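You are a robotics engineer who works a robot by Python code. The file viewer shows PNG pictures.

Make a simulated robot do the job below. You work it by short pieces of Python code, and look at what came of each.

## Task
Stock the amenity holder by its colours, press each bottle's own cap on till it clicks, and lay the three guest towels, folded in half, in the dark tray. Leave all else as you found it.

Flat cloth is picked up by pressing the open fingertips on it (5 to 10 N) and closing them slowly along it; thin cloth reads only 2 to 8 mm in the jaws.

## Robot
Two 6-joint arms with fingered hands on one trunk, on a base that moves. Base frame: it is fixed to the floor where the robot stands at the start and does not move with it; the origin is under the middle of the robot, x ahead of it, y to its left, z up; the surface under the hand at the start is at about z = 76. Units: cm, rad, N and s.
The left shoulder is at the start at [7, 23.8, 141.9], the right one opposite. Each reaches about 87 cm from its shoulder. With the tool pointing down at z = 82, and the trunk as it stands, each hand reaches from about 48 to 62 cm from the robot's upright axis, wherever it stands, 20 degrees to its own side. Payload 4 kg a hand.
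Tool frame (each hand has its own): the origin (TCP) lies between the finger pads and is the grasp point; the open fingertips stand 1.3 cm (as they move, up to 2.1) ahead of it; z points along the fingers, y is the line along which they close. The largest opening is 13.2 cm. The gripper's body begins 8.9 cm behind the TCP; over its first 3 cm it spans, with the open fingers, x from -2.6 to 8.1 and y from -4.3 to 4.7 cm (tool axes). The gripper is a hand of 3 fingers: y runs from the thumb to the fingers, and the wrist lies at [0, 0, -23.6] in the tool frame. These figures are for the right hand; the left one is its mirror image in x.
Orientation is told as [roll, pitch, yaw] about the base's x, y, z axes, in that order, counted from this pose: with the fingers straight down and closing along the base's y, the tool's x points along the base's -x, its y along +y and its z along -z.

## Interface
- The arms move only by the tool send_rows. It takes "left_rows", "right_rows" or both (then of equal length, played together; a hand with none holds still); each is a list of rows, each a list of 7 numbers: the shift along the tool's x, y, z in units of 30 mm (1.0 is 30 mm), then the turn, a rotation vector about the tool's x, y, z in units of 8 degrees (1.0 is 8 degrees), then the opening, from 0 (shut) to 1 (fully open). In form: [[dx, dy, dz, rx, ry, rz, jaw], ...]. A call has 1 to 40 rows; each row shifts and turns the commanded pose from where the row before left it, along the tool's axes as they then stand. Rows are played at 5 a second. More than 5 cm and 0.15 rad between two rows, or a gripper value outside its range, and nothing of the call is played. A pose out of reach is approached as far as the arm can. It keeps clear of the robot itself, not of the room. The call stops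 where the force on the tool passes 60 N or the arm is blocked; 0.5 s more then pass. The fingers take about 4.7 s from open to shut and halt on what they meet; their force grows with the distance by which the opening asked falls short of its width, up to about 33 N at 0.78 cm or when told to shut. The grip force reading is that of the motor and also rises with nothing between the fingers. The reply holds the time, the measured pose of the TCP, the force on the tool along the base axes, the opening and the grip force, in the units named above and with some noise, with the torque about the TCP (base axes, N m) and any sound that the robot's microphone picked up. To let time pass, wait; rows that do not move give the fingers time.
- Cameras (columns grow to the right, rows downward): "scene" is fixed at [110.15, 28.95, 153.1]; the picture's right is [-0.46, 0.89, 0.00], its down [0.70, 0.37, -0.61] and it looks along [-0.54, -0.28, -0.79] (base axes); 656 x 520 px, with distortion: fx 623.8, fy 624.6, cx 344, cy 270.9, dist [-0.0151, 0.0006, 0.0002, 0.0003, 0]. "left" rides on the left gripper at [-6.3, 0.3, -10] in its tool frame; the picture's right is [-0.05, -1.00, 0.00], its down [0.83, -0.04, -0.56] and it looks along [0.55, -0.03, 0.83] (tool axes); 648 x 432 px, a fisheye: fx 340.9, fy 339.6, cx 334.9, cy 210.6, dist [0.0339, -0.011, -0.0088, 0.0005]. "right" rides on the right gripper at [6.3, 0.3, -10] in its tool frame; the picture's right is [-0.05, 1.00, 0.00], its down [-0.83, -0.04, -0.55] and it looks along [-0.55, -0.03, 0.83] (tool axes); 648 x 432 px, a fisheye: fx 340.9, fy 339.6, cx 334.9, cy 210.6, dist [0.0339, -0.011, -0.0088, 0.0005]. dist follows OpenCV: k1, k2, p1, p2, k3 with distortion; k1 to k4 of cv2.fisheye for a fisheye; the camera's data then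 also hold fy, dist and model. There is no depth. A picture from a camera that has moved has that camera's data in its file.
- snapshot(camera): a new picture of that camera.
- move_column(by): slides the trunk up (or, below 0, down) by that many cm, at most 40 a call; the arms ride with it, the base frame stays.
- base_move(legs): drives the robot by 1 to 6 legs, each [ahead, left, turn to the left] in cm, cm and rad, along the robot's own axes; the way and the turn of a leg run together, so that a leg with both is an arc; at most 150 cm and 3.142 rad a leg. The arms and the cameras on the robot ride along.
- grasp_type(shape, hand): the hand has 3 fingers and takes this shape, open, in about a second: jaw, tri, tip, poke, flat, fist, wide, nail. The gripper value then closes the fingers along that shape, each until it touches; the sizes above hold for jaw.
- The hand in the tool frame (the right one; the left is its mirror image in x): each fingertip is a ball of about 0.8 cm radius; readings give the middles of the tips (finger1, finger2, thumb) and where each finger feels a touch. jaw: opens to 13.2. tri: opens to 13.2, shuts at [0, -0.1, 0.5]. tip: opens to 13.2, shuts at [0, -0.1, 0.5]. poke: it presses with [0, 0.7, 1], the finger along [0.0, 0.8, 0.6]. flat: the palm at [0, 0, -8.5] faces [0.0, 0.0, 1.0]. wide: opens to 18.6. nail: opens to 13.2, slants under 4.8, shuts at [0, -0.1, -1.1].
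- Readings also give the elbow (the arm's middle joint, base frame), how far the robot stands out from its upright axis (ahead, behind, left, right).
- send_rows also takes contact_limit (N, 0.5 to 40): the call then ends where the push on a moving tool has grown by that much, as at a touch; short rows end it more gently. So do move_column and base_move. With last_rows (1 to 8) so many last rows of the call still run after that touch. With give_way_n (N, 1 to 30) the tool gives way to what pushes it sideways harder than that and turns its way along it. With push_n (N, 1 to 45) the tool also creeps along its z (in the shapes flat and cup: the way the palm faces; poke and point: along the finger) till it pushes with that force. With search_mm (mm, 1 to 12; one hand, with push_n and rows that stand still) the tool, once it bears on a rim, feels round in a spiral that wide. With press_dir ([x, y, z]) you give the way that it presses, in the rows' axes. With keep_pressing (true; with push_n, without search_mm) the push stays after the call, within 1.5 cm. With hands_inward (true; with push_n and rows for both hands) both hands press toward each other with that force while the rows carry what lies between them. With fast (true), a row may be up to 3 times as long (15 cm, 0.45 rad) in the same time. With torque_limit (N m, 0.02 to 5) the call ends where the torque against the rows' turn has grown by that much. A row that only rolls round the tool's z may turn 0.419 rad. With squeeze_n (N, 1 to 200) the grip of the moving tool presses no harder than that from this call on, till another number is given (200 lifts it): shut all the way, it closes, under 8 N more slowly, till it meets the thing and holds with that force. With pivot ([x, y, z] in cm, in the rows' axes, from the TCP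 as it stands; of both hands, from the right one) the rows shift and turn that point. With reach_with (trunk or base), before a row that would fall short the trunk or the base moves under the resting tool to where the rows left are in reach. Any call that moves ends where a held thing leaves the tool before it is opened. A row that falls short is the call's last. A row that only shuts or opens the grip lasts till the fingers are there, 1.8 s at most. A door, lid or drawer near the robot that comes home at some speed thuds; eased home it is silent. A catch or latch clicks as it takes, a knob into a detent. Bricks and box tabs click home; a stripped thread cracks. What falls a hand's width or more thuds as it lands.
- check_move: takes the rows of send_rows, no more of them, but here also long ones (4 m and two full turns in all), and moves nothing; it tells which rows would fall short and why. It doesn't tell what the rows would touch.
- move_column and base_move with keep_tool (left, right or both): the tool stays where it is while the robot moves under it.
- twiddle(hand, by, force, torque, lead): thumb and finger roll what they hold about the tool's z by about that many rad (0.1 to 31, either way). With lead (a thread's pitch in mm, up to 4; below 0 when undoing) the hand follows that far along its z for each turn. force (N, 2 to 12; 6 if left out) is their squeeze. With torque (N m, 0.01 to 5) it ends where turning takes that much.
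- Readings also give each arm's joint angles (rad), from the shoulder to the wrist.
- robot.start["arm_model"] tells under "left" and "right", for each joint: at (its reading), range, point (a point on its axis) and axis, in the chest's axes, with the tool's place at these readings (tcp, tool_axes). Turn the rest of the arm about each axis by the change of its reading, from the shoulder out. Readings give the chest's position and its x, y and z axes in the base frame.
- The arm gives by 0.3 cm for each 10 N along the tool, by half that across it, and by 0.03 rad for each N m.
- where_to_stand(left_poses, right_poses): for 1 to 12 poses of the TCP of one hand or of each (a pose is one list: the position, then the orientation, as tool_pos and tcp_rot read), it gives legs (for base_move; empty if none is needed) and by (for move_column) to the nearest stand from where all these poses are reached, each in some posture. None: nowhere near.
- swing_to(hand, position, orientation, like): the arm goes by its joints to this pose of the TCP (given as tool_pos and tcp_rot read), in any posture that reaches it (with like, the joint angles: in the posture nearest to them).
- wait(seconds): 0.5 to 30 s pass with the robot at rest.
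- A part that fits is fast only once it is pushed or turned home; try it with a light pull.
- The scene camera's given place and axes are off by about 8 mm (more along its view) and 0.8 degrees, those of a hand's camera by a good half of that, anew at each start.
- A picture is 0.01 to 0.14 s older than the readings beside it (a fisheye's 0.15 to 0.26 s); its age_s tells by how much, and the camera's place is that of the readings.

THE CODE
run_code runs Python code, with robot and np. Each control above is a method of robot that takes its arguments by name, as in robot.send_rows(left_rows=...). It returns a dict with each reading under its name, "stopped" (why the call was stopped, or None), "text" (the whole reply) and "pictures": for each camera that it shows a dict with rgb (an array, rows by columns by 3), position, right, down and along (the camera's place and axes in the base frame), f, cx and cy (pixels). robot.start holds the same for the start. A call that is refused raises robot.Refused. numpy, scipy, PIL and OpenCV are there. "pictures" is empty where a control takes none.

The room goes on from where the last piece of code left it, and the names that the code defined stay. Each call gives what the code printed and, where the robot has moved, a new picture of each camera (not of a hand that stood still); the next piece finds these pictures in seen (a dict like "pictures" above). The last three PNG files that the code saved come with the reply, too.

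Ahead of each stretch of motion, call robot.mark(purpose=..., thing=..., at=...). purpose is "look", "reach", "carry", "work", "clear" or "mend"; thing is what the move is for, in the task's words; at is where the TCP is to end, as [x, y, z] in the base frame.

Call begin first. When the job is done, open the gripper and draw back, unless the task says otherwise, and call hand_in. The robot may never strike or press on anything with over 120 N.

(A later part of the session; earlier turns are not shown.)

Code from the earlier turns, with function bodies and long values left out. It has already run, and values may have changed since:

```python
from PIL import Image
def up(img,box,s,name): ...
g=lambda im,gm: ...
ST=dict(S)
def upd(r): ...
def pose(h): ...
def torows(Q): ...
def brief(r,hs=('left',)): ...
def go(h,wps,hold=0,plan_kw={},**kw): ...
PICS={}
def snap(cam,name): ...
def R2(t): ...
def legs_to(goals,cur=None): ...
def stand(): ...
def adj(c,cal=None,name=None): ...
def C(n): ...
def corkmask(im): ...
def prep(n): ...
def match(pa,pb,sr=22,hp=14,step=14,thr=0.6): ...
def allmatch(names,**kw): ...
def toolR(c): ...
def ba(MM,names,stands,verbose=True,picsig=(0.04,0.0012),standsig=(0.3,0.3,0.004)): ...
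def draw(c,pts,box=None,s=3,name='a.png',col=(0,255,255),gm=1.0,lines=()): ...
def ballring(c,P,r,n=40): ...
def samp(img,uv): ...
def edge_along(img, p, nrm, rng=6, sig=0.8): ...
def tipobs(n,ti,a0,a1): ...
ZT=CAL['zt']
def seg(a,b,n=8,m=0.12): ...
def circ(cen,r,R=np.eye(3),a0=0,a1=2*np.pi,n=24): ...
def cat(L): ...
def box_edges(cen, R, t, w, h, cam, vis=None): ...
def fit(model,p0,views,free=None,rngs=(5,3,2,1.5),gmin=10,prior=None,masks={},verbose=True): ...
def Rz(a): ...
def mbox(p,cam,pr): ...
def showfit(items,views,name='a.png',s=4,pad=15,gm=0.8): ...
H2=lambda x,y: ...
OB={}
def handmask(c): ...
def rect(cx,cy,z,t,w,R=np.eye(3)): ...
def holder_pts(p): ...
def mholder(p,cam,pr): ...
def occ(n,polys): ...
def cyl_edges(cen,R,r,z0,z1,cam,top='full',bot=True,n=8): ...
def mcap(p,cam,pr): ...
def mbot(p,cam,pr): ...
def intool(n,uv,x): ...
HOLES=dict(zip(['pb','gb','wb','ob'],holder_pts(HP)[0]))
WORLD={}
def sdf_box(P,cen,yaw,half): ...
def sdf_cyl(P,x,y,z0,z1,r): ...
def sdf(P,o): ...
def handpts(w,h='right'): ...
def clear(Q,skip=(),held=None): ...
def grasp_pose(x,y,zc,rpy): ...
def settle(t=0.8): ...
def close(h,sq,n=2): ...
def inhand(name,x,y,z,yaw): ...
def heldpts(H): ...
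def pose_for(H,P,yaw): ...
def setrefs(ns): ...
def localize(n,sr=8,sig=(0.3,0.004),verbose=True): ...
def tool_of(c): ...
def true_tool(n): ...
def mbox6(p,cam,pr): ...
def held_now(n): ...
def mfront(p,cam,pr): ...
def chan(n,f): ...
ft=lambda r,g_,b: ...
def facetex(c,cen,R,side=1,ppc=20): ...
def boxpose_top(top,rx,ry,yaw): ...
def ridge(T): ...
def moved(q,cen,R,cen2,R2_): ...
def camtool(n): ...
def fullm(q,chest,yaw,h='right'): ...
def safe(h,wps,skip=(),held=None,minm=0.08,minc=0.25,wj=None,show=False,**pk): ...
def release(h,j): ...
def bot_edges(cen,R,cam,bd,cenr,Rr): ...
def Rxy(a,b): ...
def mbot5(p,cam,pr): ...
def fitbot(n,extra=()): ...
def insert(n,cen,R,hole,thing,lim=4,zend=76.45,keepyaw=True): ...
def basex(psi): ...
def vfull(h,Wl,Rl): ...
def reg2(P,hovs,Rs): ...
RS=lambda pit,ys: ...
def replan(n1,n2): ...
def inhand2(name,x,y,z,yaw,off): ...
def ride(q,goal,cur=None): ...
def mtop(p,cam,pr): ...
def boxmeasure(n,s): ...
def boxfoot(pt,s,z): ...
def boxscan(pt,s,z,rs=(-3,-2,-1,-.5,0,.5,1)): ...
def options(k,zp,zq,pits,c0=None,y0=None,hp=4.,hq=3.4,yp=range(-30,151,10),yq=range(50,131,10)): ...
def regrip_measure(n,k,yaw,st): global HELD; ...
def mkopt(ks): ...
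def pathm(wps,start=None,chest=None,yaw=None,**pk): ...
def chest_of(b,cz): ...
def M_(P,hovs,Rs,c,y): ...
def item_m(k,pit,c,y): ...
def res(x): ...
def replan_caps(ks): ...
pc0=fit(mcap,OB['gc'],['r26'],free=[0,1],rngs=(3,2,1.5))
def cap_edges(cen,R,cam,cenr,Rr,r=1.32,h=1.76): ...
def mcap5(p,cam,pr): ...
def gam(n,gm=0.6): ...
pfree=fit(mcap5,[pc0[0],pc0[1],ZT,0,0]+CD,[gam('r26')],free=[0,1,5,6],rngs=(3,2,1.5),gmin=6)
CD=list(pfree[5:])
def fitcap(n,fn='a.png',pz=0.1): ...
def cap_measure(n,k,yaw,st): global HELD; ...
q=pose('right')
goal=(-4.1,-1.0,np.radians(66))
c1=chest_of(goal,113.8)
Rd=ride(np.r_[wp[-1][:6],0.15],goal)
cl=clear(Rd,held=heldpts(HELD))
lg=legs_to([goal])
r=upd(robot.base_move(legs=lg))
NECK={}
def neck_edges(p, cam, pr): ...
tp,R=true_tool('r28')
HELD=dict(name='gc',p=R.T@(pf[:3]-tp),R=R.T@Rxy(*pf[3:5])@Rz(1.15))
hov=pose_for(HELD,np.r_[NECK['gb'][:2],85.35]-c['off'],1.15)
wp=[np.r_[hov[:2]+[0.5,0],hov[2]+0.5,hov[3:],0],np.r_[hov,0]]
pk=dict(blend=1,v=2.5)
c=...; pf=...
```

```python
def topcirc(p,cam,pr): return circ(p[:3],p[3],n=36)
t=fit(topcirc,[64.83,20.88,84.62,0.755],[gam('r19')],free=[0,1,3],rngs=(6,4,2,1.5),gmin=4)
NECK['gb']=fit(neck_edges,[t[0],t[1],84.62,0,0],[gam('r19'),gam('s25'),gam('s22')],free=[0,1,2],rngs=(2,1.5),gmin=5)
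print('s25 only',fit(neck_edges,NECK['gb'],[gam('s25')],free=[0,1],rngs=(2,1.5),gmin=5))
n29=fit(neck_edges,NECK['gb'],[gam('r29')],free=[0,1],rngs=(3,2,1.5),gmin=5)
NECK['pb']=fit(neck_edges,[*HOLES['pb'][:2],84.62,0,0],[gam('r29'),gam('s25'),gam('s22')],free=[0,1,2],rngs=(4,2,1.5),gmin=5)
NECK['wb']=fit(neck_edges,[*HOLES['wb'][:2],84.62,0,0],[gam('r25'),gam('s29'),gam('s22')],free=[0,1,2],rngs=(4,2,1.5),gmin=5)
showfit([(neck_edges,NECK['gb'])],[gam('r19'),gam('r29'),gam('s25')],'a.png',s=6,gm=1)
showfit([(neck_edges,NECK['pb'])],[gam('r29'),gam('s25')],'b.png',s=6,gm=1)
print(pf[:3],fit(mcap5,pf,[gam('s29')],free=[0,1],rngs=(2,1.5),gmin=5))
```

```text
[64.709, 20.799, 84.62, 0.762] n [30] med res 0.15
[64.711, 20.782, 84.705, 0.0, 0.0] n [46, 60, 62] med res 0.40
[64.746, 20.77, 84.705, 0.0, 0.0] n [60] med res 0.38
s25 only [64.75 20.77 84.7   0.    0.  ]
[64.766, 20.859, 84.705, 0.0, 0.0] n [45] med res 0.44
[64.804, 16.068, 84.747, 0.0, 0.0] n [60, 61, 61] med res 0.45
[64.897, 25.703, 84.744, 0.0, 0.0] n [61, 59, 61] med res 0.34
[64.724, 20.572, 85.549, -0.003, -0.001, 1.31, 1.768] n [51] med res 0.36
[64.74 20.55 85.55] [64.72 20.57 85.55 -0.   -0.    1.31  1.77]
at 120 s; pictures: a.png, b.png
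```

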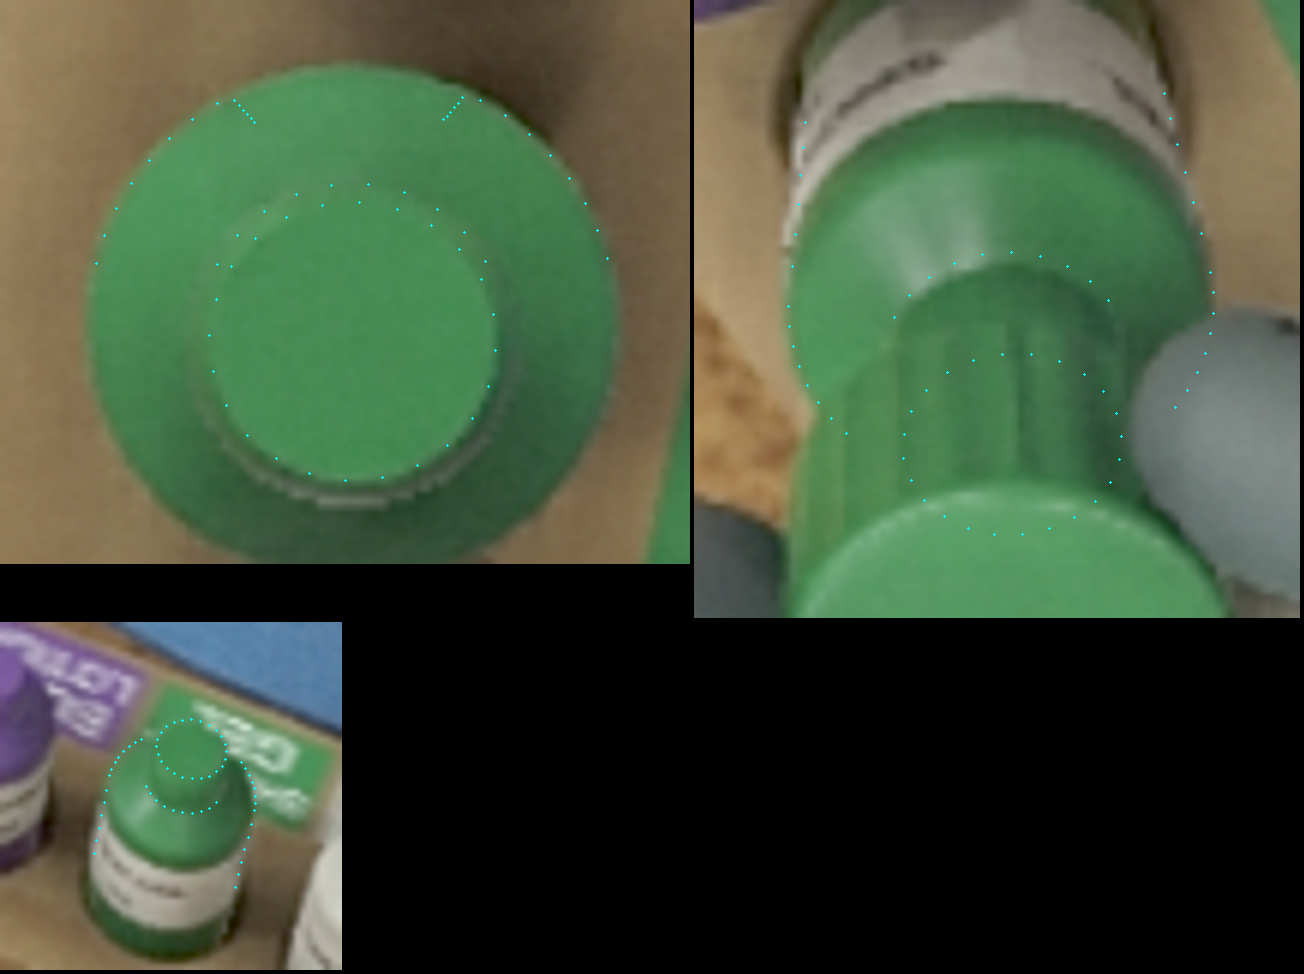

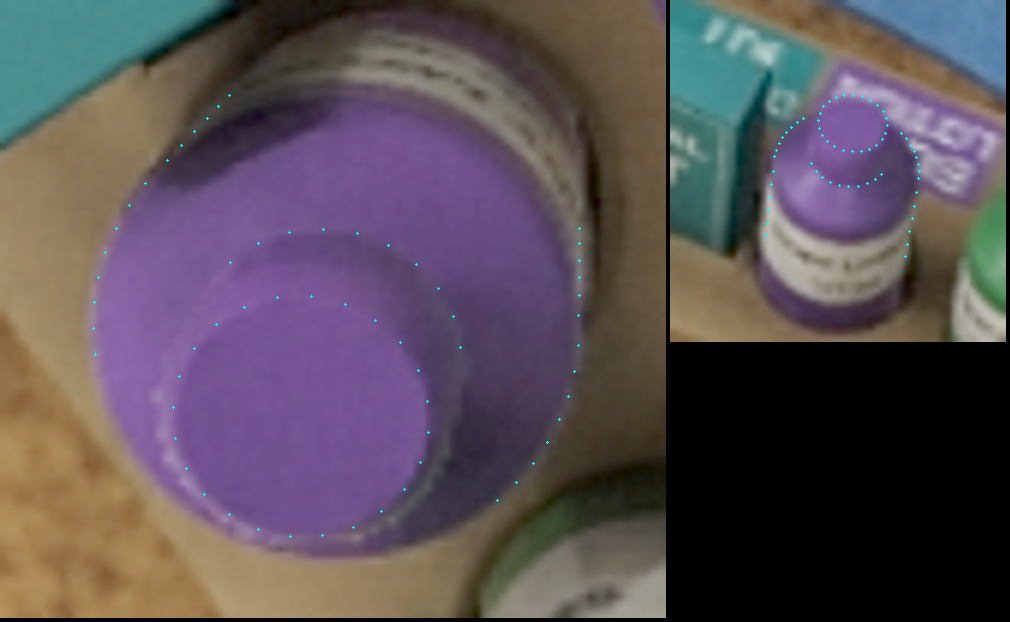

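```python
def seat(n,pf,neck,thing,lim=5,zend=83.2):
    q0=(camtool(n)+pose('right'))/2
    a=moved(q0,pf[:3],Rxy(*pf[3:5]),np.array([neck[0],neck[1],85.15]),np.eye(3));b=a.copy();b[2]+=zend-85.15
    robot.mark(purpose="carry",thing=thing,at=b[:3].round(1).tolist())
    r=go('right',[np.r_[a,0],np.r_[b,0]],plan_kw=dict(v=0.25,w=0.02,blend=0.1,start=np.r_[q0,0],ramp=1),contact_limit=lim)
    global ZREF;ZREF=zend-b[2];print('cap bottom z %.2f'%(ZREF+pose('right')[2]));print(ST['right_fingertips'],ST.get('right_touch'));return r
r=seat('r29',pf,(64.74,20.82),"green cap")
settle();c=snap('right','r30');c['stand']=5;cs=snap('scene','s30');localize('r30');pf=fitcap('r30');up(cs['rgb'],(390,270,510,390),8,'b.png')
```

```text
right pos [64.79, 20.72, 85.16] rot [0.044, -0.14, 1.141] F [0.4, -0.2, 1.3] T [0.03, -0.01, 0.0] w 1.78 gf 10.3
  t 122.3 stopped: stopped in row 11 (right hand): the force on the tool changed by as much as was asked; the commanded pose now lies on the row's line, as far along as the tool got | base [-3.49, -1.49, 1.158] chest [-3.67, -1.13, 113.77] | right joints allow a turn about the tool's z of: [4.538, -1.396] / stopped in row 11 (right hand): the force on the tool changed by as much as was asked; the commanded pose now lies on the row's line, as far along as the tool got
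cap bottom z 83.85
[[1.17, 1.8, 0.5], [-1.21, 1.68, 0.48], [0.0, -1.67, 0.43]] [[0.84, 1.32, 0.5], [-0.8, 1.25, 0.37], [0.0, -1.01, 0.26]]
r30 loc n 200 cam [ 0.12  0.26 -0.01] [-0.03  0.05  0.05] tcp off [ 0.11  0.26 -0.01] rms 0.012
[64.617, 20.94, 83.772, 0.025, -0.001, 1.31, 1.768] n [47] med res 0.15
pred [64.62 20.89 83.67] fit [64.62 20.94 83.77] tilt deg [ 1.44 -0.03]
at 122 s; pictures: scene, right, a.png, b.png
```

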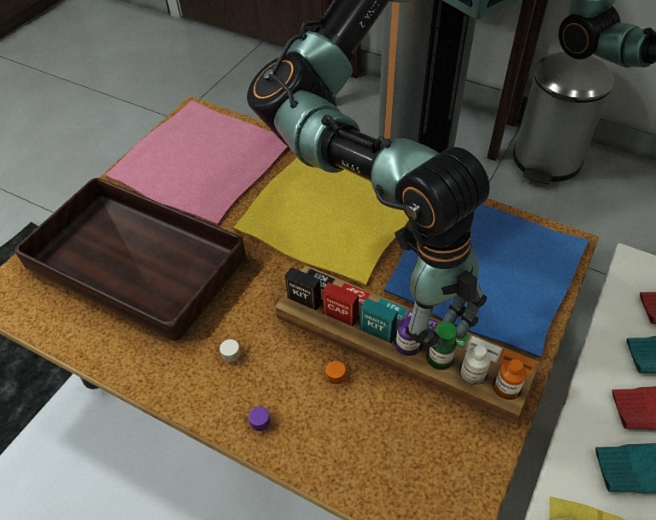

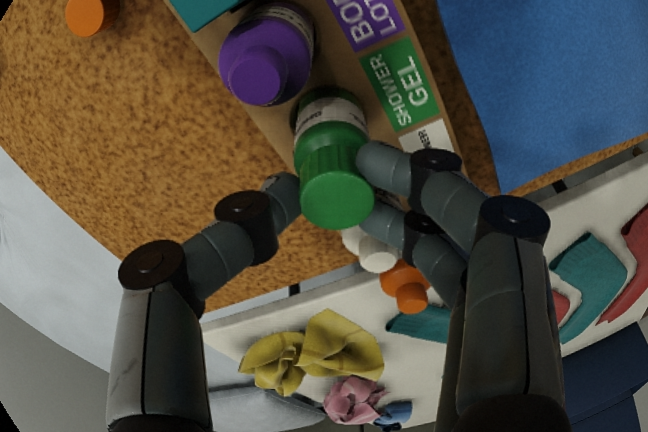

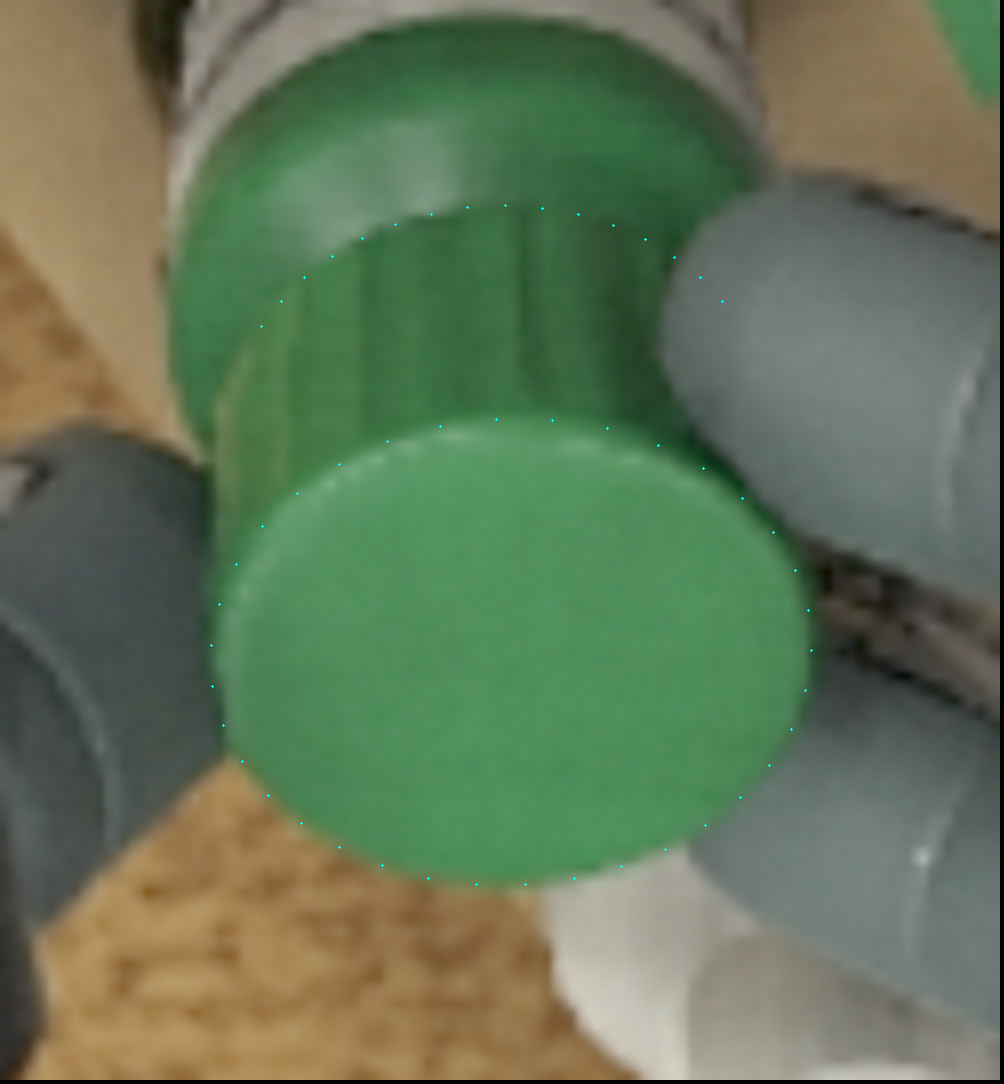

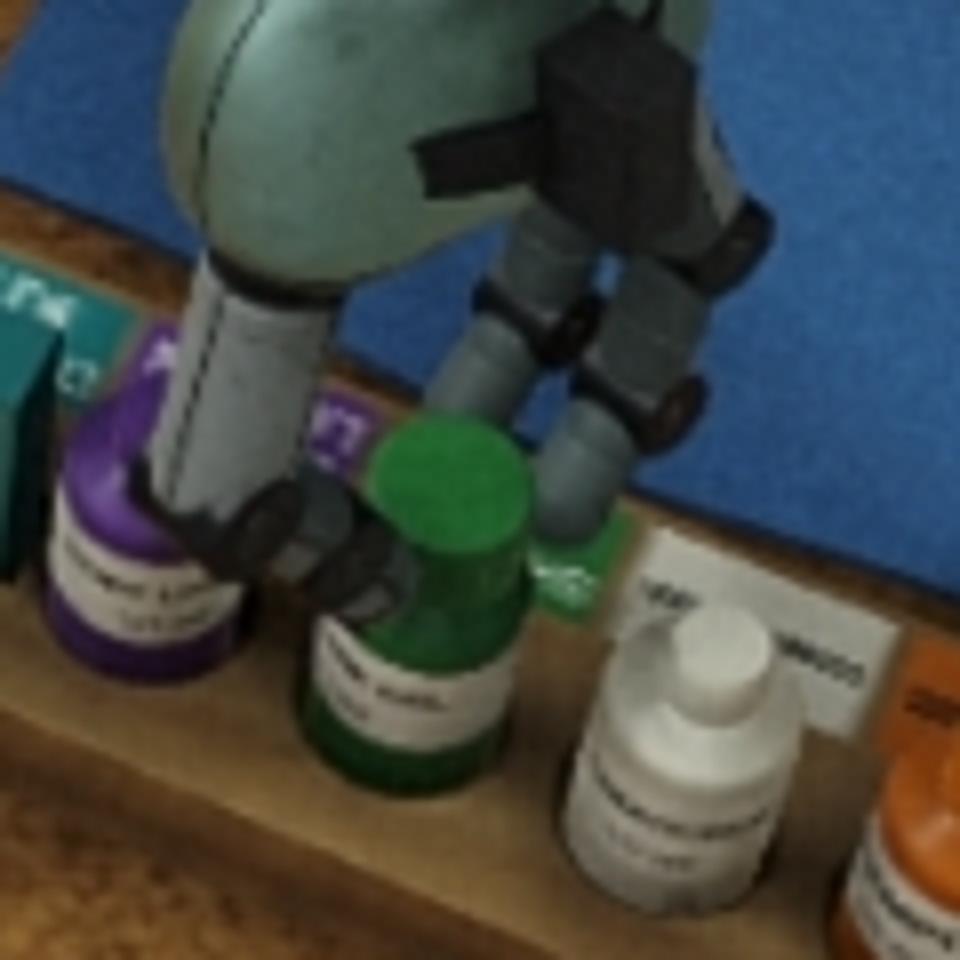

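```python
def press(thing,lim,depth,dxy=(0,0),sq=25,step=0.15,pre=True):
    q=pose('right');robot.mark(purpose="work",thing=thing,at=(q[:3]-[0,0,0.4]).round(1).tolist())
    n=int(round(depth/step));Q=[np.r_[q,0]]+[np.r_[q[:2]+np.array(dxy),q[2]-step*(i+1),q[3:],0] for i in range(n)]
    rows=([[0,0,0,0,0,0,0]]*2 if pre else [])+torows(np.array(Q))
    r=upd(robot.send_rows(right_rows=rows,contact_limit=lim,squeeze_n=sq));brief(r,('right',))
    print('nominal cap bottom %.2f'%(ZREF+pose('right')[2]),ST['right_fingertips'],ST.get('right_touch'));return r
r=press("green cap",25,1.5,(0.07,-0.07))
settle();c=snap('right','r31');c['stand']=5;cs=snap('scene','s31');localize('r31');pf=fitcap('r31',pz=0.4);up(cs['rgb'],(390,270,510,390),8,'b.png')
```

```text
right pos [64.86, 20.73, 84.68] rot [0.042, -0.148, 1.143] F [1.7, 1.6, 22.3] T [0.07, 0.1, 0.02] w 2.02 gf 25.0
  t 125.2 stopped: None | base [-3.49, -1.49, 1.158] chest [-3.95, -1.18, 113.79] | right joints allow a turn about the tool's z of: [4.538, -1.396] / heard: snap
nominal cap bottom 83.37 [[1.12, 1.7, 0.4], [-1.16, 1.54, 0.49], [0.0, -1.5, 0.33]] [[0.89, 1.27, 0.34], [-0.89, 1.34, 0.4], [-0.03, -1.03, 0.3]]
r31 loc n 187 cam [0.05 0.2  0.05] [-0.   -0.05  0.02] tcp off [0.06 0.2  0.05] rms 0.013
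[64.617, 20.901, 83.682, 0.018, 0.002, 1.31, 1.768] n [47] med res 0.19
pred [64.65 20.85 83.24] fit [64.62 20.9  83.68] tilt deg [1.01 0.14]
at 125 s; pictures: scene, right, a.png, b.png
```

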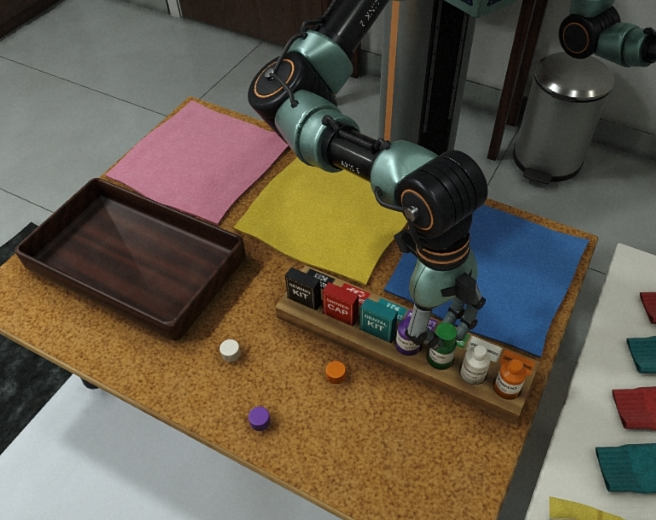

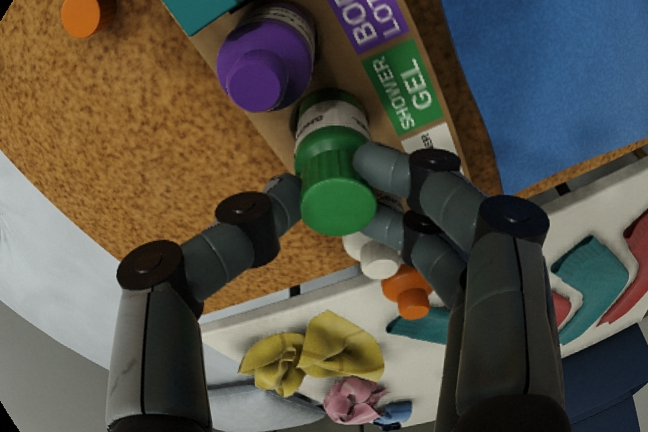

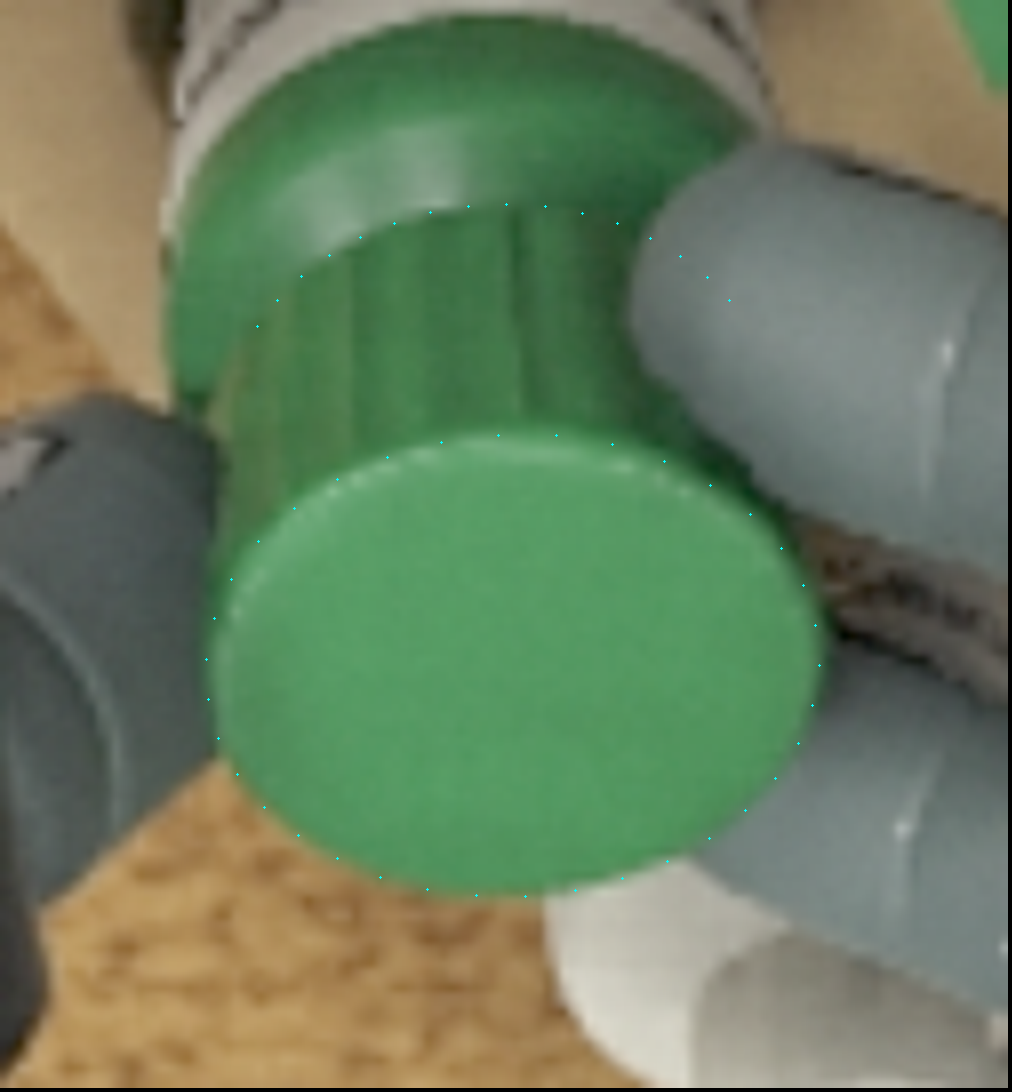

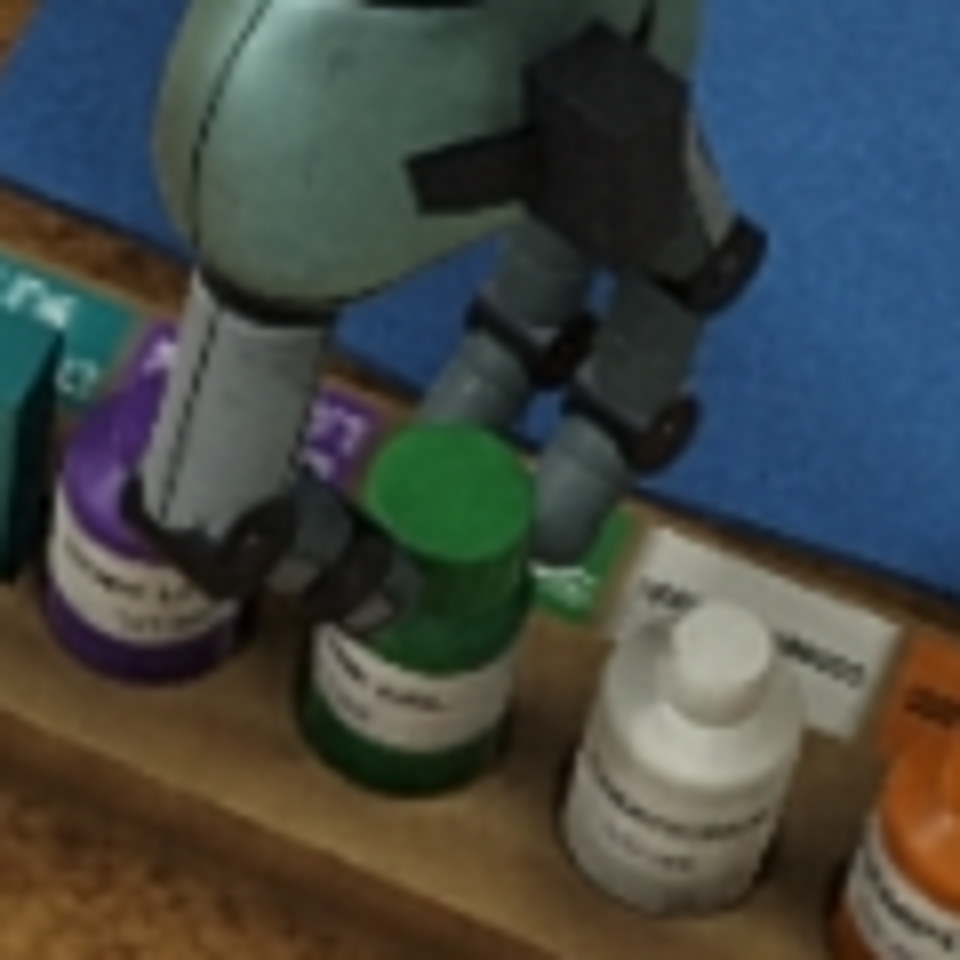

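```python
def vert(dz,step=0.4,jaw=0.,**kw):
    q=pose('right');n=max(1,int(np.ceil(abs(dz)/step)));Q=[np.r_[q[:2],q[2]+dz*i/n,q[3:],jaw] for i in range(n+1)]
    r=upd(robot.send_rows(right_rows=torows(np.array(Q)),**kw));brief(r,('right',));return r
robot.mark(purpose="work",thing="green cap (light pull)",at=[64.9,20.7,85.5])
r=vert(1.85)
settle();cs=snap('scene','s32');c=snap('right','r32');c['stand']=5
a=np.array(up(PICS['s31']['rgb'],(410,300,480,385),10,'a.png'));b=np.array(up(cs['rgb'],(410,300,480,385),10,'a.png'));Image.fromarray(np.hstack([a,b])).save('a.png')
```

```text
right pos [64.82, 20.6, 85.45] rot [0.047, -0.14, 1.141] F [0.4, -0.3, -1.2] T [0.05, 0.07, 0.01] w 1.85 gf 17.5
  t 126.7 stopped: None | base [-3.5, -1.5, 1.158] chest [-3.64, -1.12, 113.77] | right joints allow a turn about the tool's z of: [4.538, -1.396]
at 127 s; pictures: scene, right, a.png
```

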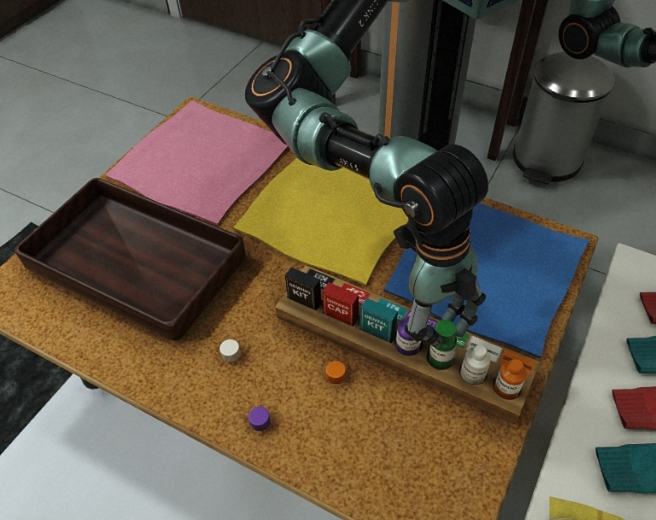

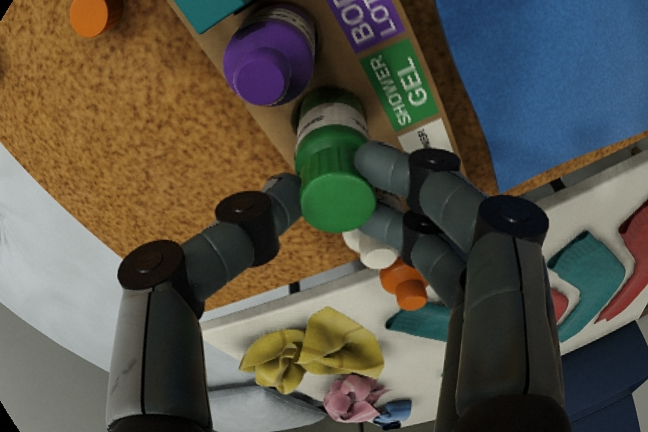

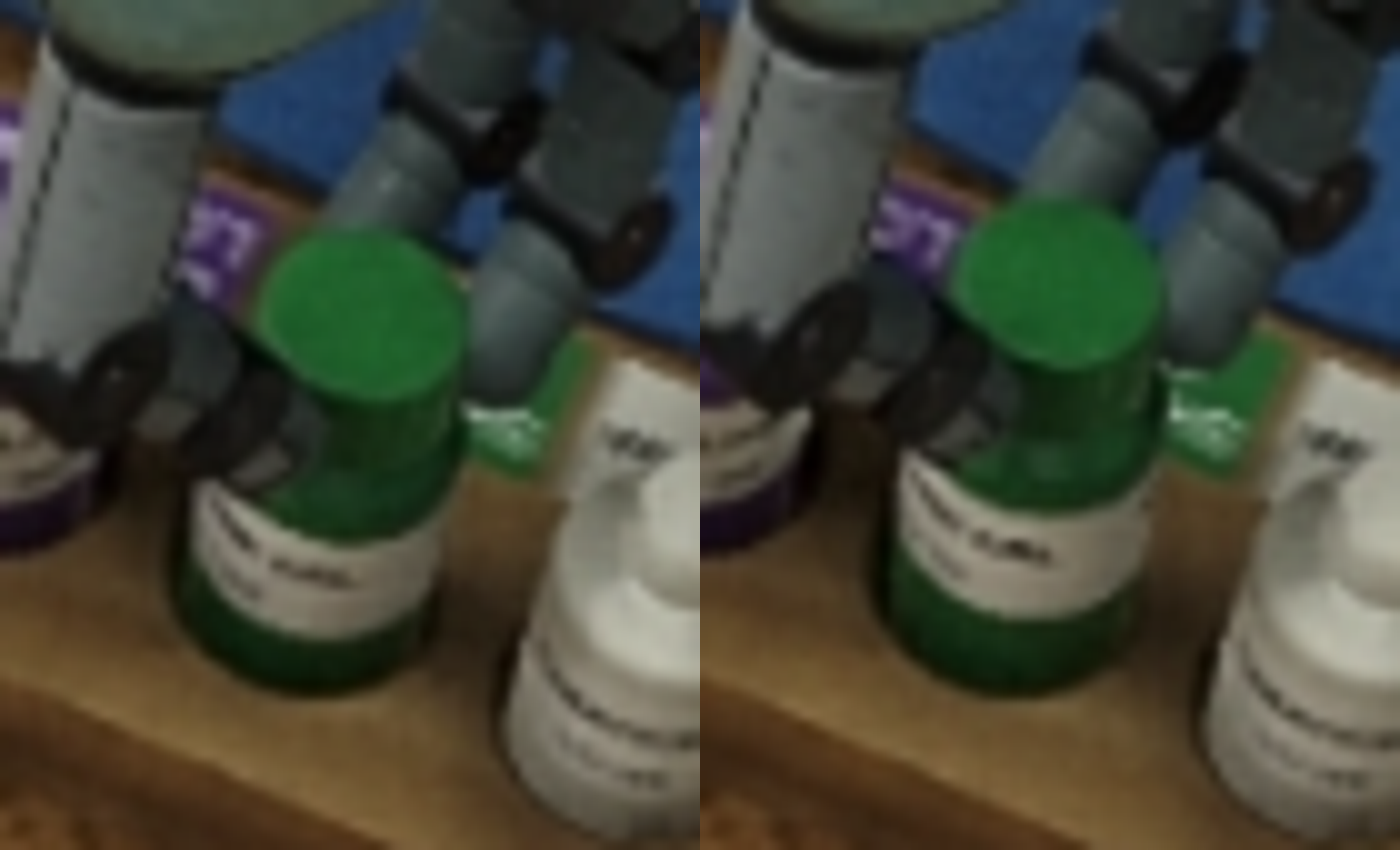

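```python
WORLD['gb']=('bot',*HOLES['gb'][:2],76.75,0);WORLD['gc']=('cap',64.7,20.85,83.65,0)
p=OB['pc'];q=pose('right')-[0,0,0.6,0,0,0]
for pit in (-0.06,-0.1,-0.14):
    print(pit,[round(float(fullm(grasp_pose(p[0],p[1],77.35,[0,pit,yw]),*stand())),2) for yw in (-0.2,0,0.2,0.4,0.6,0.8)])
G=grasp_pose(p[0]-0.12,p[1]-0.3,77.32,[0,-0.12,0.4])
up1=np.r_[q[:2],87.8,0.02,-0.16,1.12,0.32]
wp=[up1,[74,15.5,87,0,-0.16,0.8,0.33],np.r_[G[:2]+[-0.3,0.5],81.5,G[3:],0.33],np.r_[G,0.31]];pk=dict(blend=[1.5,6,2.2],v=3.8)
print(pathm(wp,start=np.r_[q,0.3],**pk).round(2))
if safe('right',wp,start=np.r_[q,0.3],skip=['table'],**pk):
    r=vert(-0.6,contact_limit=4)
    robot.mark(purpose="clear",thing="green cap",at=up1[:3].round(1).tolist())
    release('right',0.3)
    robot.mark(purpose="reach",thing="purple cap",at=G[:3].round(1).tolist())
    go('right',wp,plan_kw=pk)
    settle();c=snap('right','r33');c['stand']=5;localize('r33');tp,R=true_tool('r33');print(tp+0.47*R[:,2],OB['pc'])
    print([(tp+R@np.array(t)).round(2).tolist() for t in ST['right_fingertips']]);cs=snap('scene','s33');up(cs['rgb'],(370,290,550,410),7,'b.png')
```

```text
-0.06 [0.08, 0.09, 0.09, 0.08, 0.07, 0.06]
-0.1 [0.17, 0.18, 0.18, 0.17, 0.15, 0.13]
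-0.14 [0.25, 0.27, 0.27, 0.26, 0.23, 0.2]
[0.29 0.3  0.28 0.27 0.25 0.23 0.22 0.24 0.29 0.25 0.23 0.3  0.3  0.29 0.27 0.26 0.24 0.23 0.23 0.26 0.3  0.24]
rows 11 margin 0.22 {'gc': 0.54, 'pc': 0.67, 'gb': 1.02, 'wb': 1.74, 'pb': 2.16} every row is in reach OK
right pos [64.85, 20.64, 84.93] rot [0.047, -0.14, 1.141] F [0.8, 0.1, 0.8] T [0.02, 0.08, 0.02] w 1.85 gf 16.8
  t 127.9 stopped: stopped in row 2 (right hand): the force on the tool changed by as much as was asked; the commanded pose now lies on the row's line, as far along as the tool got | base [-3.49, -1.49, 1.158] chest [-3.65, -1.11, 113.77] | right joints allow a turn about the tool's z of: [4.538, -1.396] / stopped in row 2 (right hand): the force on the tool changed by as much as was asked; the commanded pose now lies on the row's line, as far along as the tool got
right pos [64.83, 20.64, 84.88] rot [0.047, -0.14, 1.141] F [0.1, 0.3, -0.1] T [-0.05, 0.01, 0.0] w 3.92 gf 0.1
  t 129.1 stopped: None | base [-3.49, -1.49, 1.158] chest [-3.64, -1.12, 113.77] | right joints allow a turn about the tool's z of: [4.538, -1.396]
right pos [83.22, 2.83, 77.77] rot [0.002, -0.119, 0.4] F [0.3, -0.5, -0.3] T [0.07, 0.03, 0.01] w 4.03 gf 0.1
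  t 131.8 stopped: None | base [-3.49, -1.49, 1.158] chest [-3.61, -1.14, 113.78] | right joints allow a turn about the tool's z of: [4.538, -1.396]
r33 loc n 89 cam [0.05 0.28 0.1 ] [ 0.03 -0.01 -0.02] tcp off [0.06 0.28 0.11] rms 0.020
[83.34  3.04 77.44] [83.31  3.12  1.32  1.76]
[[81.19, 5.21, 77.3], [83.34, 6.12, 77.55], [84.41, 0.34, 77.55]]
at 132 s; pictures: scene, right, b.png
```

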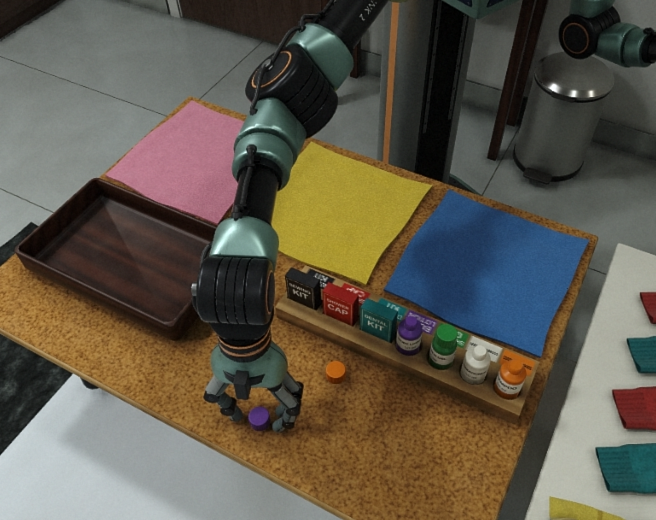

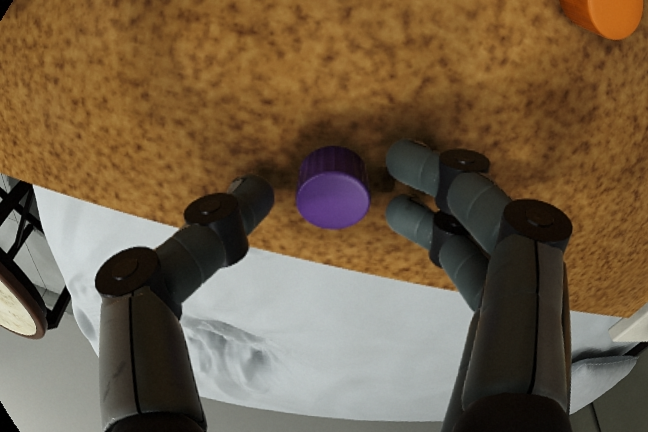

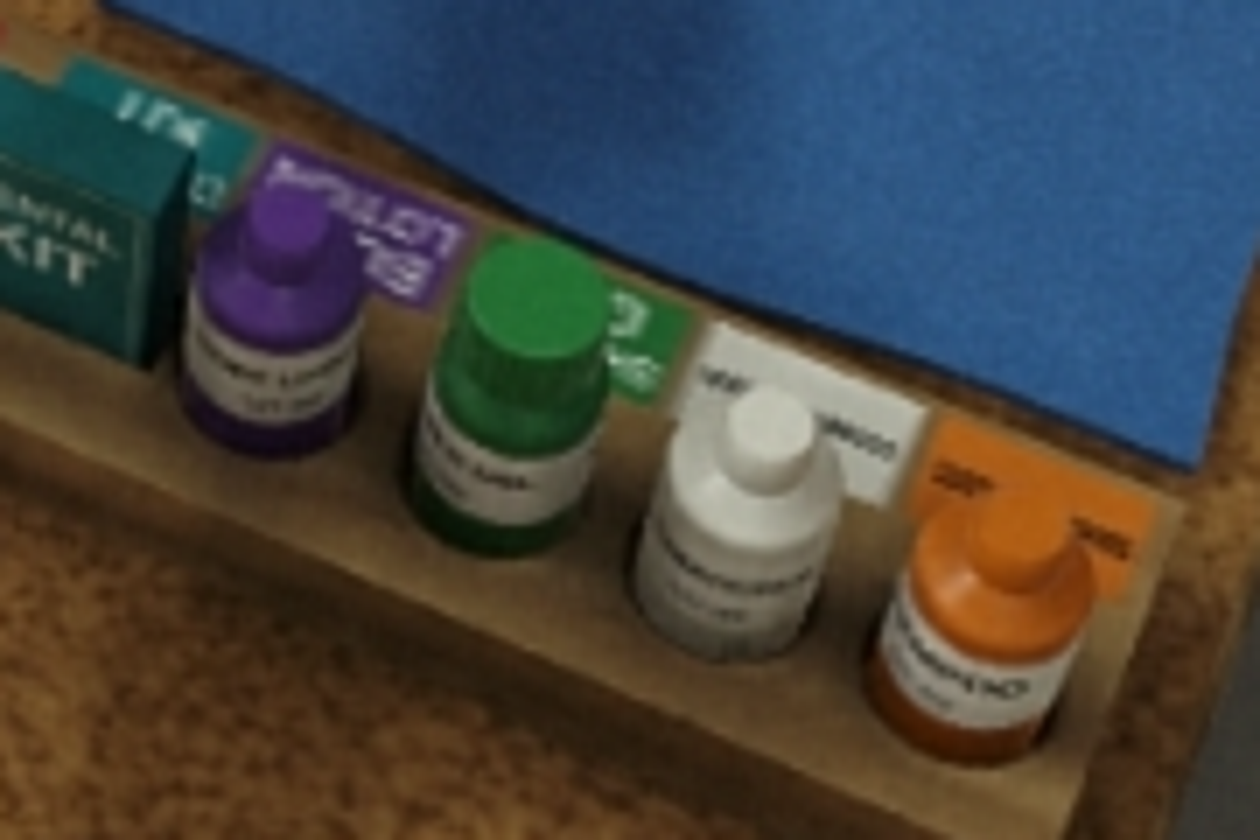

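```python
r=close('right',10,1)
cap_measure('r34','pc',0.4,5)
c0,y0=stand()
for cz in (122,124,126,128,130):
    c1=np.r_[c0[:2],cz];s='%d pc place %s'%(cz,[round(float(fullm(pose_for(HELD,[*HOLES['pb'][:2],z],1.2),c1,y0)),2) for z in (86,83.6)])
    for k in ('wc','oc'):
        for pit in (0,-0.08):
            h_=HOLES[k[0]+'b'];s+=' | %s %.2f: %.2f/%.2f'%(k,pit,M_([OB[k][0],OB[k][1],77.3],(0,4),RS(pit,[45,60,75]),c1,y0),M_([h_[0],h_[1],84.5],(0,3),RS(pit,[60,75]),c1,y0))
    print(s)
NECK['ob']=fit(neck_edges,[*HOLES['ob'][:2],84.72,0,0],[gam('s33')],free=[0,1],rngs=(2,1.5),gmin=5)
for k in('pb','wb'): print(NECK[k],fit(neck_edges,NECK[k],[gam('s33')],free=[0,1],rngs=(2,1.5),gmin=5,verbose=False))
gcap=fit(mcap5,[64.7,20.85,83.65,0,0]+CD,[gam('s33')],free=[0,1,2],rngs=(2,1.5),gmin=5,prior=[.1,.1,.3,1,1,1,1])
```

```text
right pos [83.23, 2.82, 77.8] rot [0.0, -0.119, 0.4] F [0.1, -0.3, -0.2] T [0.05, 0.0, 0.01] w 1.96 gf 9.8
  t 133.4 stopped: None | base [-3.49, -1.49, 1.158] chest [-3.61, -1.14, 113.77] | right joints allow a turn about the tool's z of: [4.538, -1.396]
{'right_fingertips': [[1.22, 1.73, 0.48], [-1.2, 1.82, 0.47], [0.0, -1.73, 0.37]], 'right_touch': [[0.92, 1.22, 0.56], [-0.81, 1.43, 0.37], [-0.1, -1.11, 0.23]]}
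r34 loc n 104 cam [0.13 0.26 0.01] [ 0.01 -0.05  0.02] tcp off [0.14 0.26 0.02] rms 0.021
[83.304, 3.077, 76.372, -0.035, -0.039, 1.31, 1.768] n [50] med res 0.23
pred [83.32  3.03 76.29] fit [83.3   3.08 76.37] tilt deg [-2.01 -2.21]
122 pc place [0.24, 0.31] | wc 0.00: -0.13/0.08 | wc -0.08: -0.18/0.16 | oc 0.00: 0.36/0.10 | oc -0.08: 0.26/0.15
124 pc place [0.3, 0.37] | wc 0.00: -0.07/0.12 | wc -0.08: -0.12/0.20 | oc 0.00: 0.41/0.15 | oc -0.08: 0.33/0.20
126 pc place [0.36, 0.42] | wc 0.00: 0.15/0.17 | wc -0.08: 0.03/0.25 | oc 0.00: 0.46/0.20 | oc -0.08: 0.39/0.25
128 pc place [0.41, 0.48] | wc 0.00: 0.20/0.22 | wc -0.08: 0.19/0.29 | oc 0.00: 0.40/0.25 | oc -0.08: 0.45/0.29
130 pc place [0.47, 0.53] | wc 0.00: 0.11/0.26 | wc -0.08: 0.22/0.34 | oc 0.00: 0.30/0.30 | oc -0.08: 0.45/0.35
[64.738, 30.451, 84.72, 0.0, 0.0] n [59] med res 0.35
[64.8  16.07 84.75  0.    0.  ] [64.82 16.04 84.75  0.    0.  ]
[64.9  25.7  84.74  0.    0.  ] [64.92 25.7  84.74  0.    0.  ]
[64.874, 21.035, 83.753, 0.0, 0.0, 1.31, 1.768] n [52] med res 0.29
at 133 s; pictures: scene, right, a.png
```

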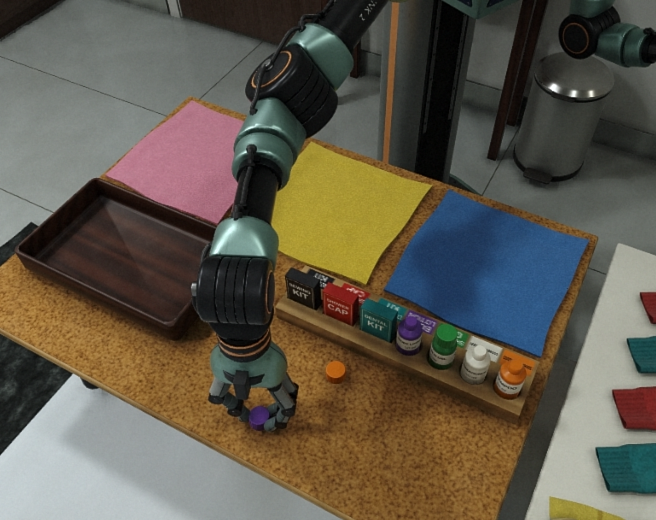

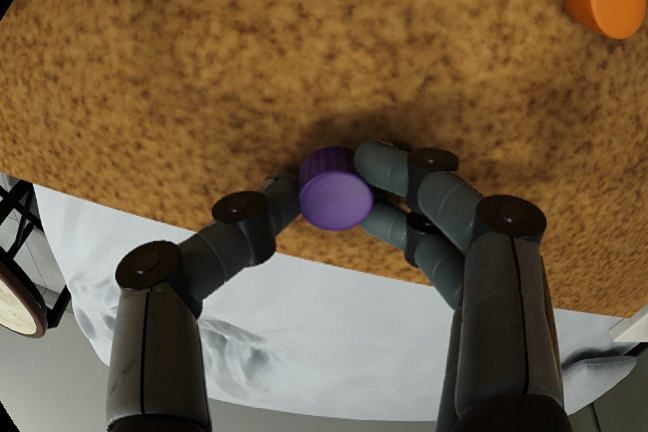

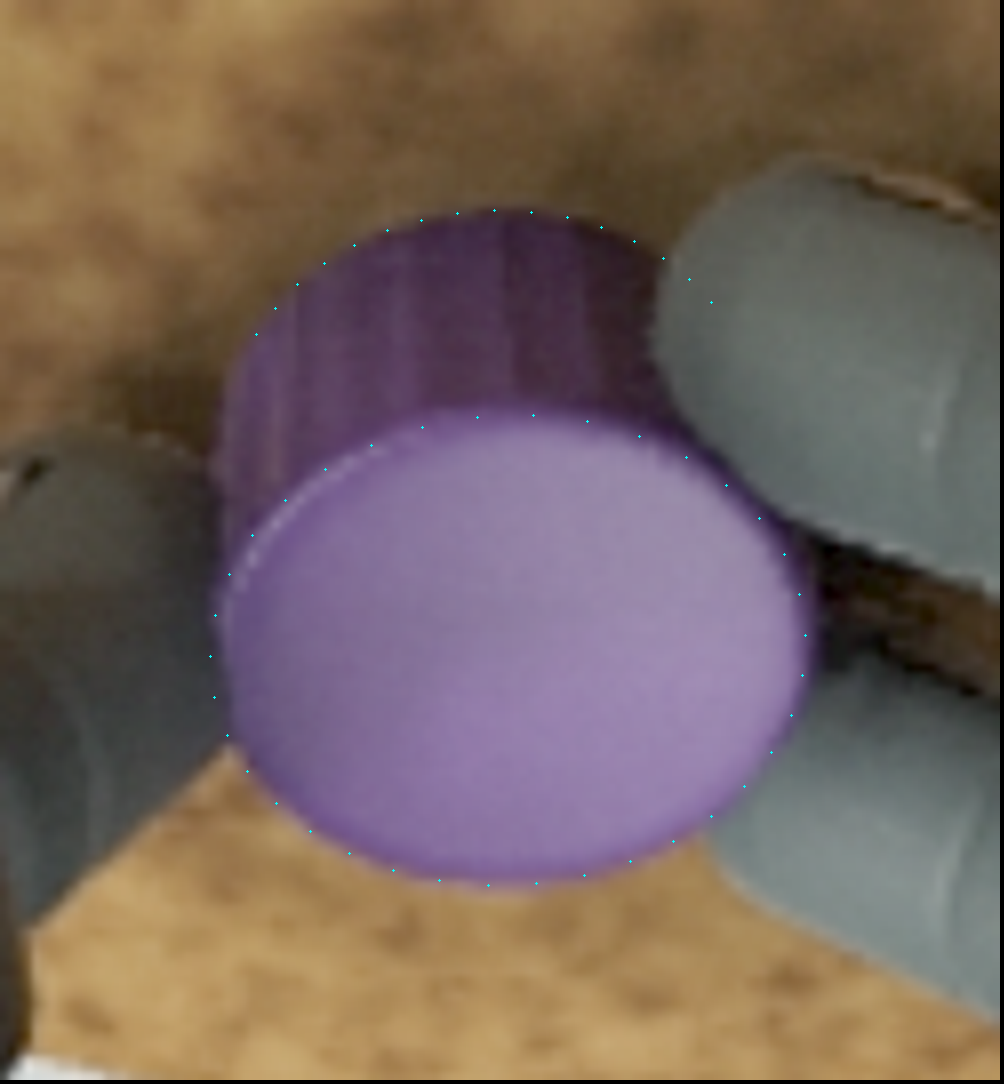

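```python
def cap_hover(k,yaw,n,s,via=None,off=(0.15,0.25,0.08),pk=None,thing=''):
    hov=pose_for(HELD,np.r_[NECK[k][:2],85.35]-np.array(off),yaw)
    wp=[np.r_[v[:3],v[3:6] if len(v)>3 else hov[3:],0] for v in (via or [])]+[np.r_[hov[:2]+[0.8,0],hov[2]+0.9,hov[3:],0],np.r_[hov,0]]
    pk=pk or dict(blend=[4]*len(via or [])+[1.0],v=3.6)
    if not safe('right',wp,skip=['table'],held=heldpts(HELD),wj=2,**pk): return None
    robot.mark(purpose="carry",thing=thing,at=hov[:3].round(1).tolist())
    go('right',wp,plan_kw=pk);settle();c=snap('right',n);c['stand']=5;cs=snap('scene',s);localize(n)
    pf=fitcap(n);ps=fit(mcap5,pf,[gam(s)],free=[0,1],rngs=(2,1.5),gmin=5,verbose=False)
    nk=fit(neck_edges,NECK[k],[gam(n)],free=[0,1],rngs=(3,2,1.5),gmin=5,verbose=False)
    print('cap hand',pf[:3],'cap scene',ps[:2],'| neck',NECK[k][:3],'neck in this picture',nk[:2]);return pf
robot.mark(purpose="carry",thing="purple cap",at=[64.8,16,86.8])
r=upd(robot.move_column(by=14.5));brief(r,('right',))
pf=cap_hover('pb',1.3,'r35','s35',via=[[73,13,89.5,0,-0.12,1.0]],thing="purple cap")
```

```text
right pos [83.18, 2.85, 92.21] rot [0.002, -0.119, 0.4] F [0.3, -0.2, -0.5] T [0.03, 0.04, -0.01] w 1.94 gf 10.0
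  t 135.7 stopped: None | base [-3.49, -1.49, 1.158] chest [-3.57, -1.13, 128.3] | 
rows 10 margin 0.23 {'pb': 0.7, 'teal': 1.36, 'gc': 1.67} every row is in reach OK
right pos [64.76, 15.78, 86.77] rot [0.049, -0.093, 1.3] F [0.1, -0.6, 0.1] T [0.08, 0.02, 0.01] w 1.94 gf 9.9
  t 138.2 stopped: None | base [-3.49, -1.49, 1.158] chest [-3.61, -1.11, 128.29] | right joints allow a turn about the tool's z of: [4.712, -1.047]
r35 loc n 242 cam [0.04 0.12 0.08] [0.06 0.02 0.09] tcp off [0.03 0.13 0.09] rms 0.013
[64.588, 15.888, 85.461, 0.027, 0.012, 1.31, 1.768] n [47] med res 0.23
pred [64.6  15.87 85.43] fit [64.59 15.89 85.46] tilt deg [1.56 0.68]
cap hand [64.59 15.89 85.46] cap scene [64.72 16.01] | neck [64.8  16.07 84.75] neck in this picture [64.8  16.09]
at 138 s; pictures: scene, right, left, a.png
```

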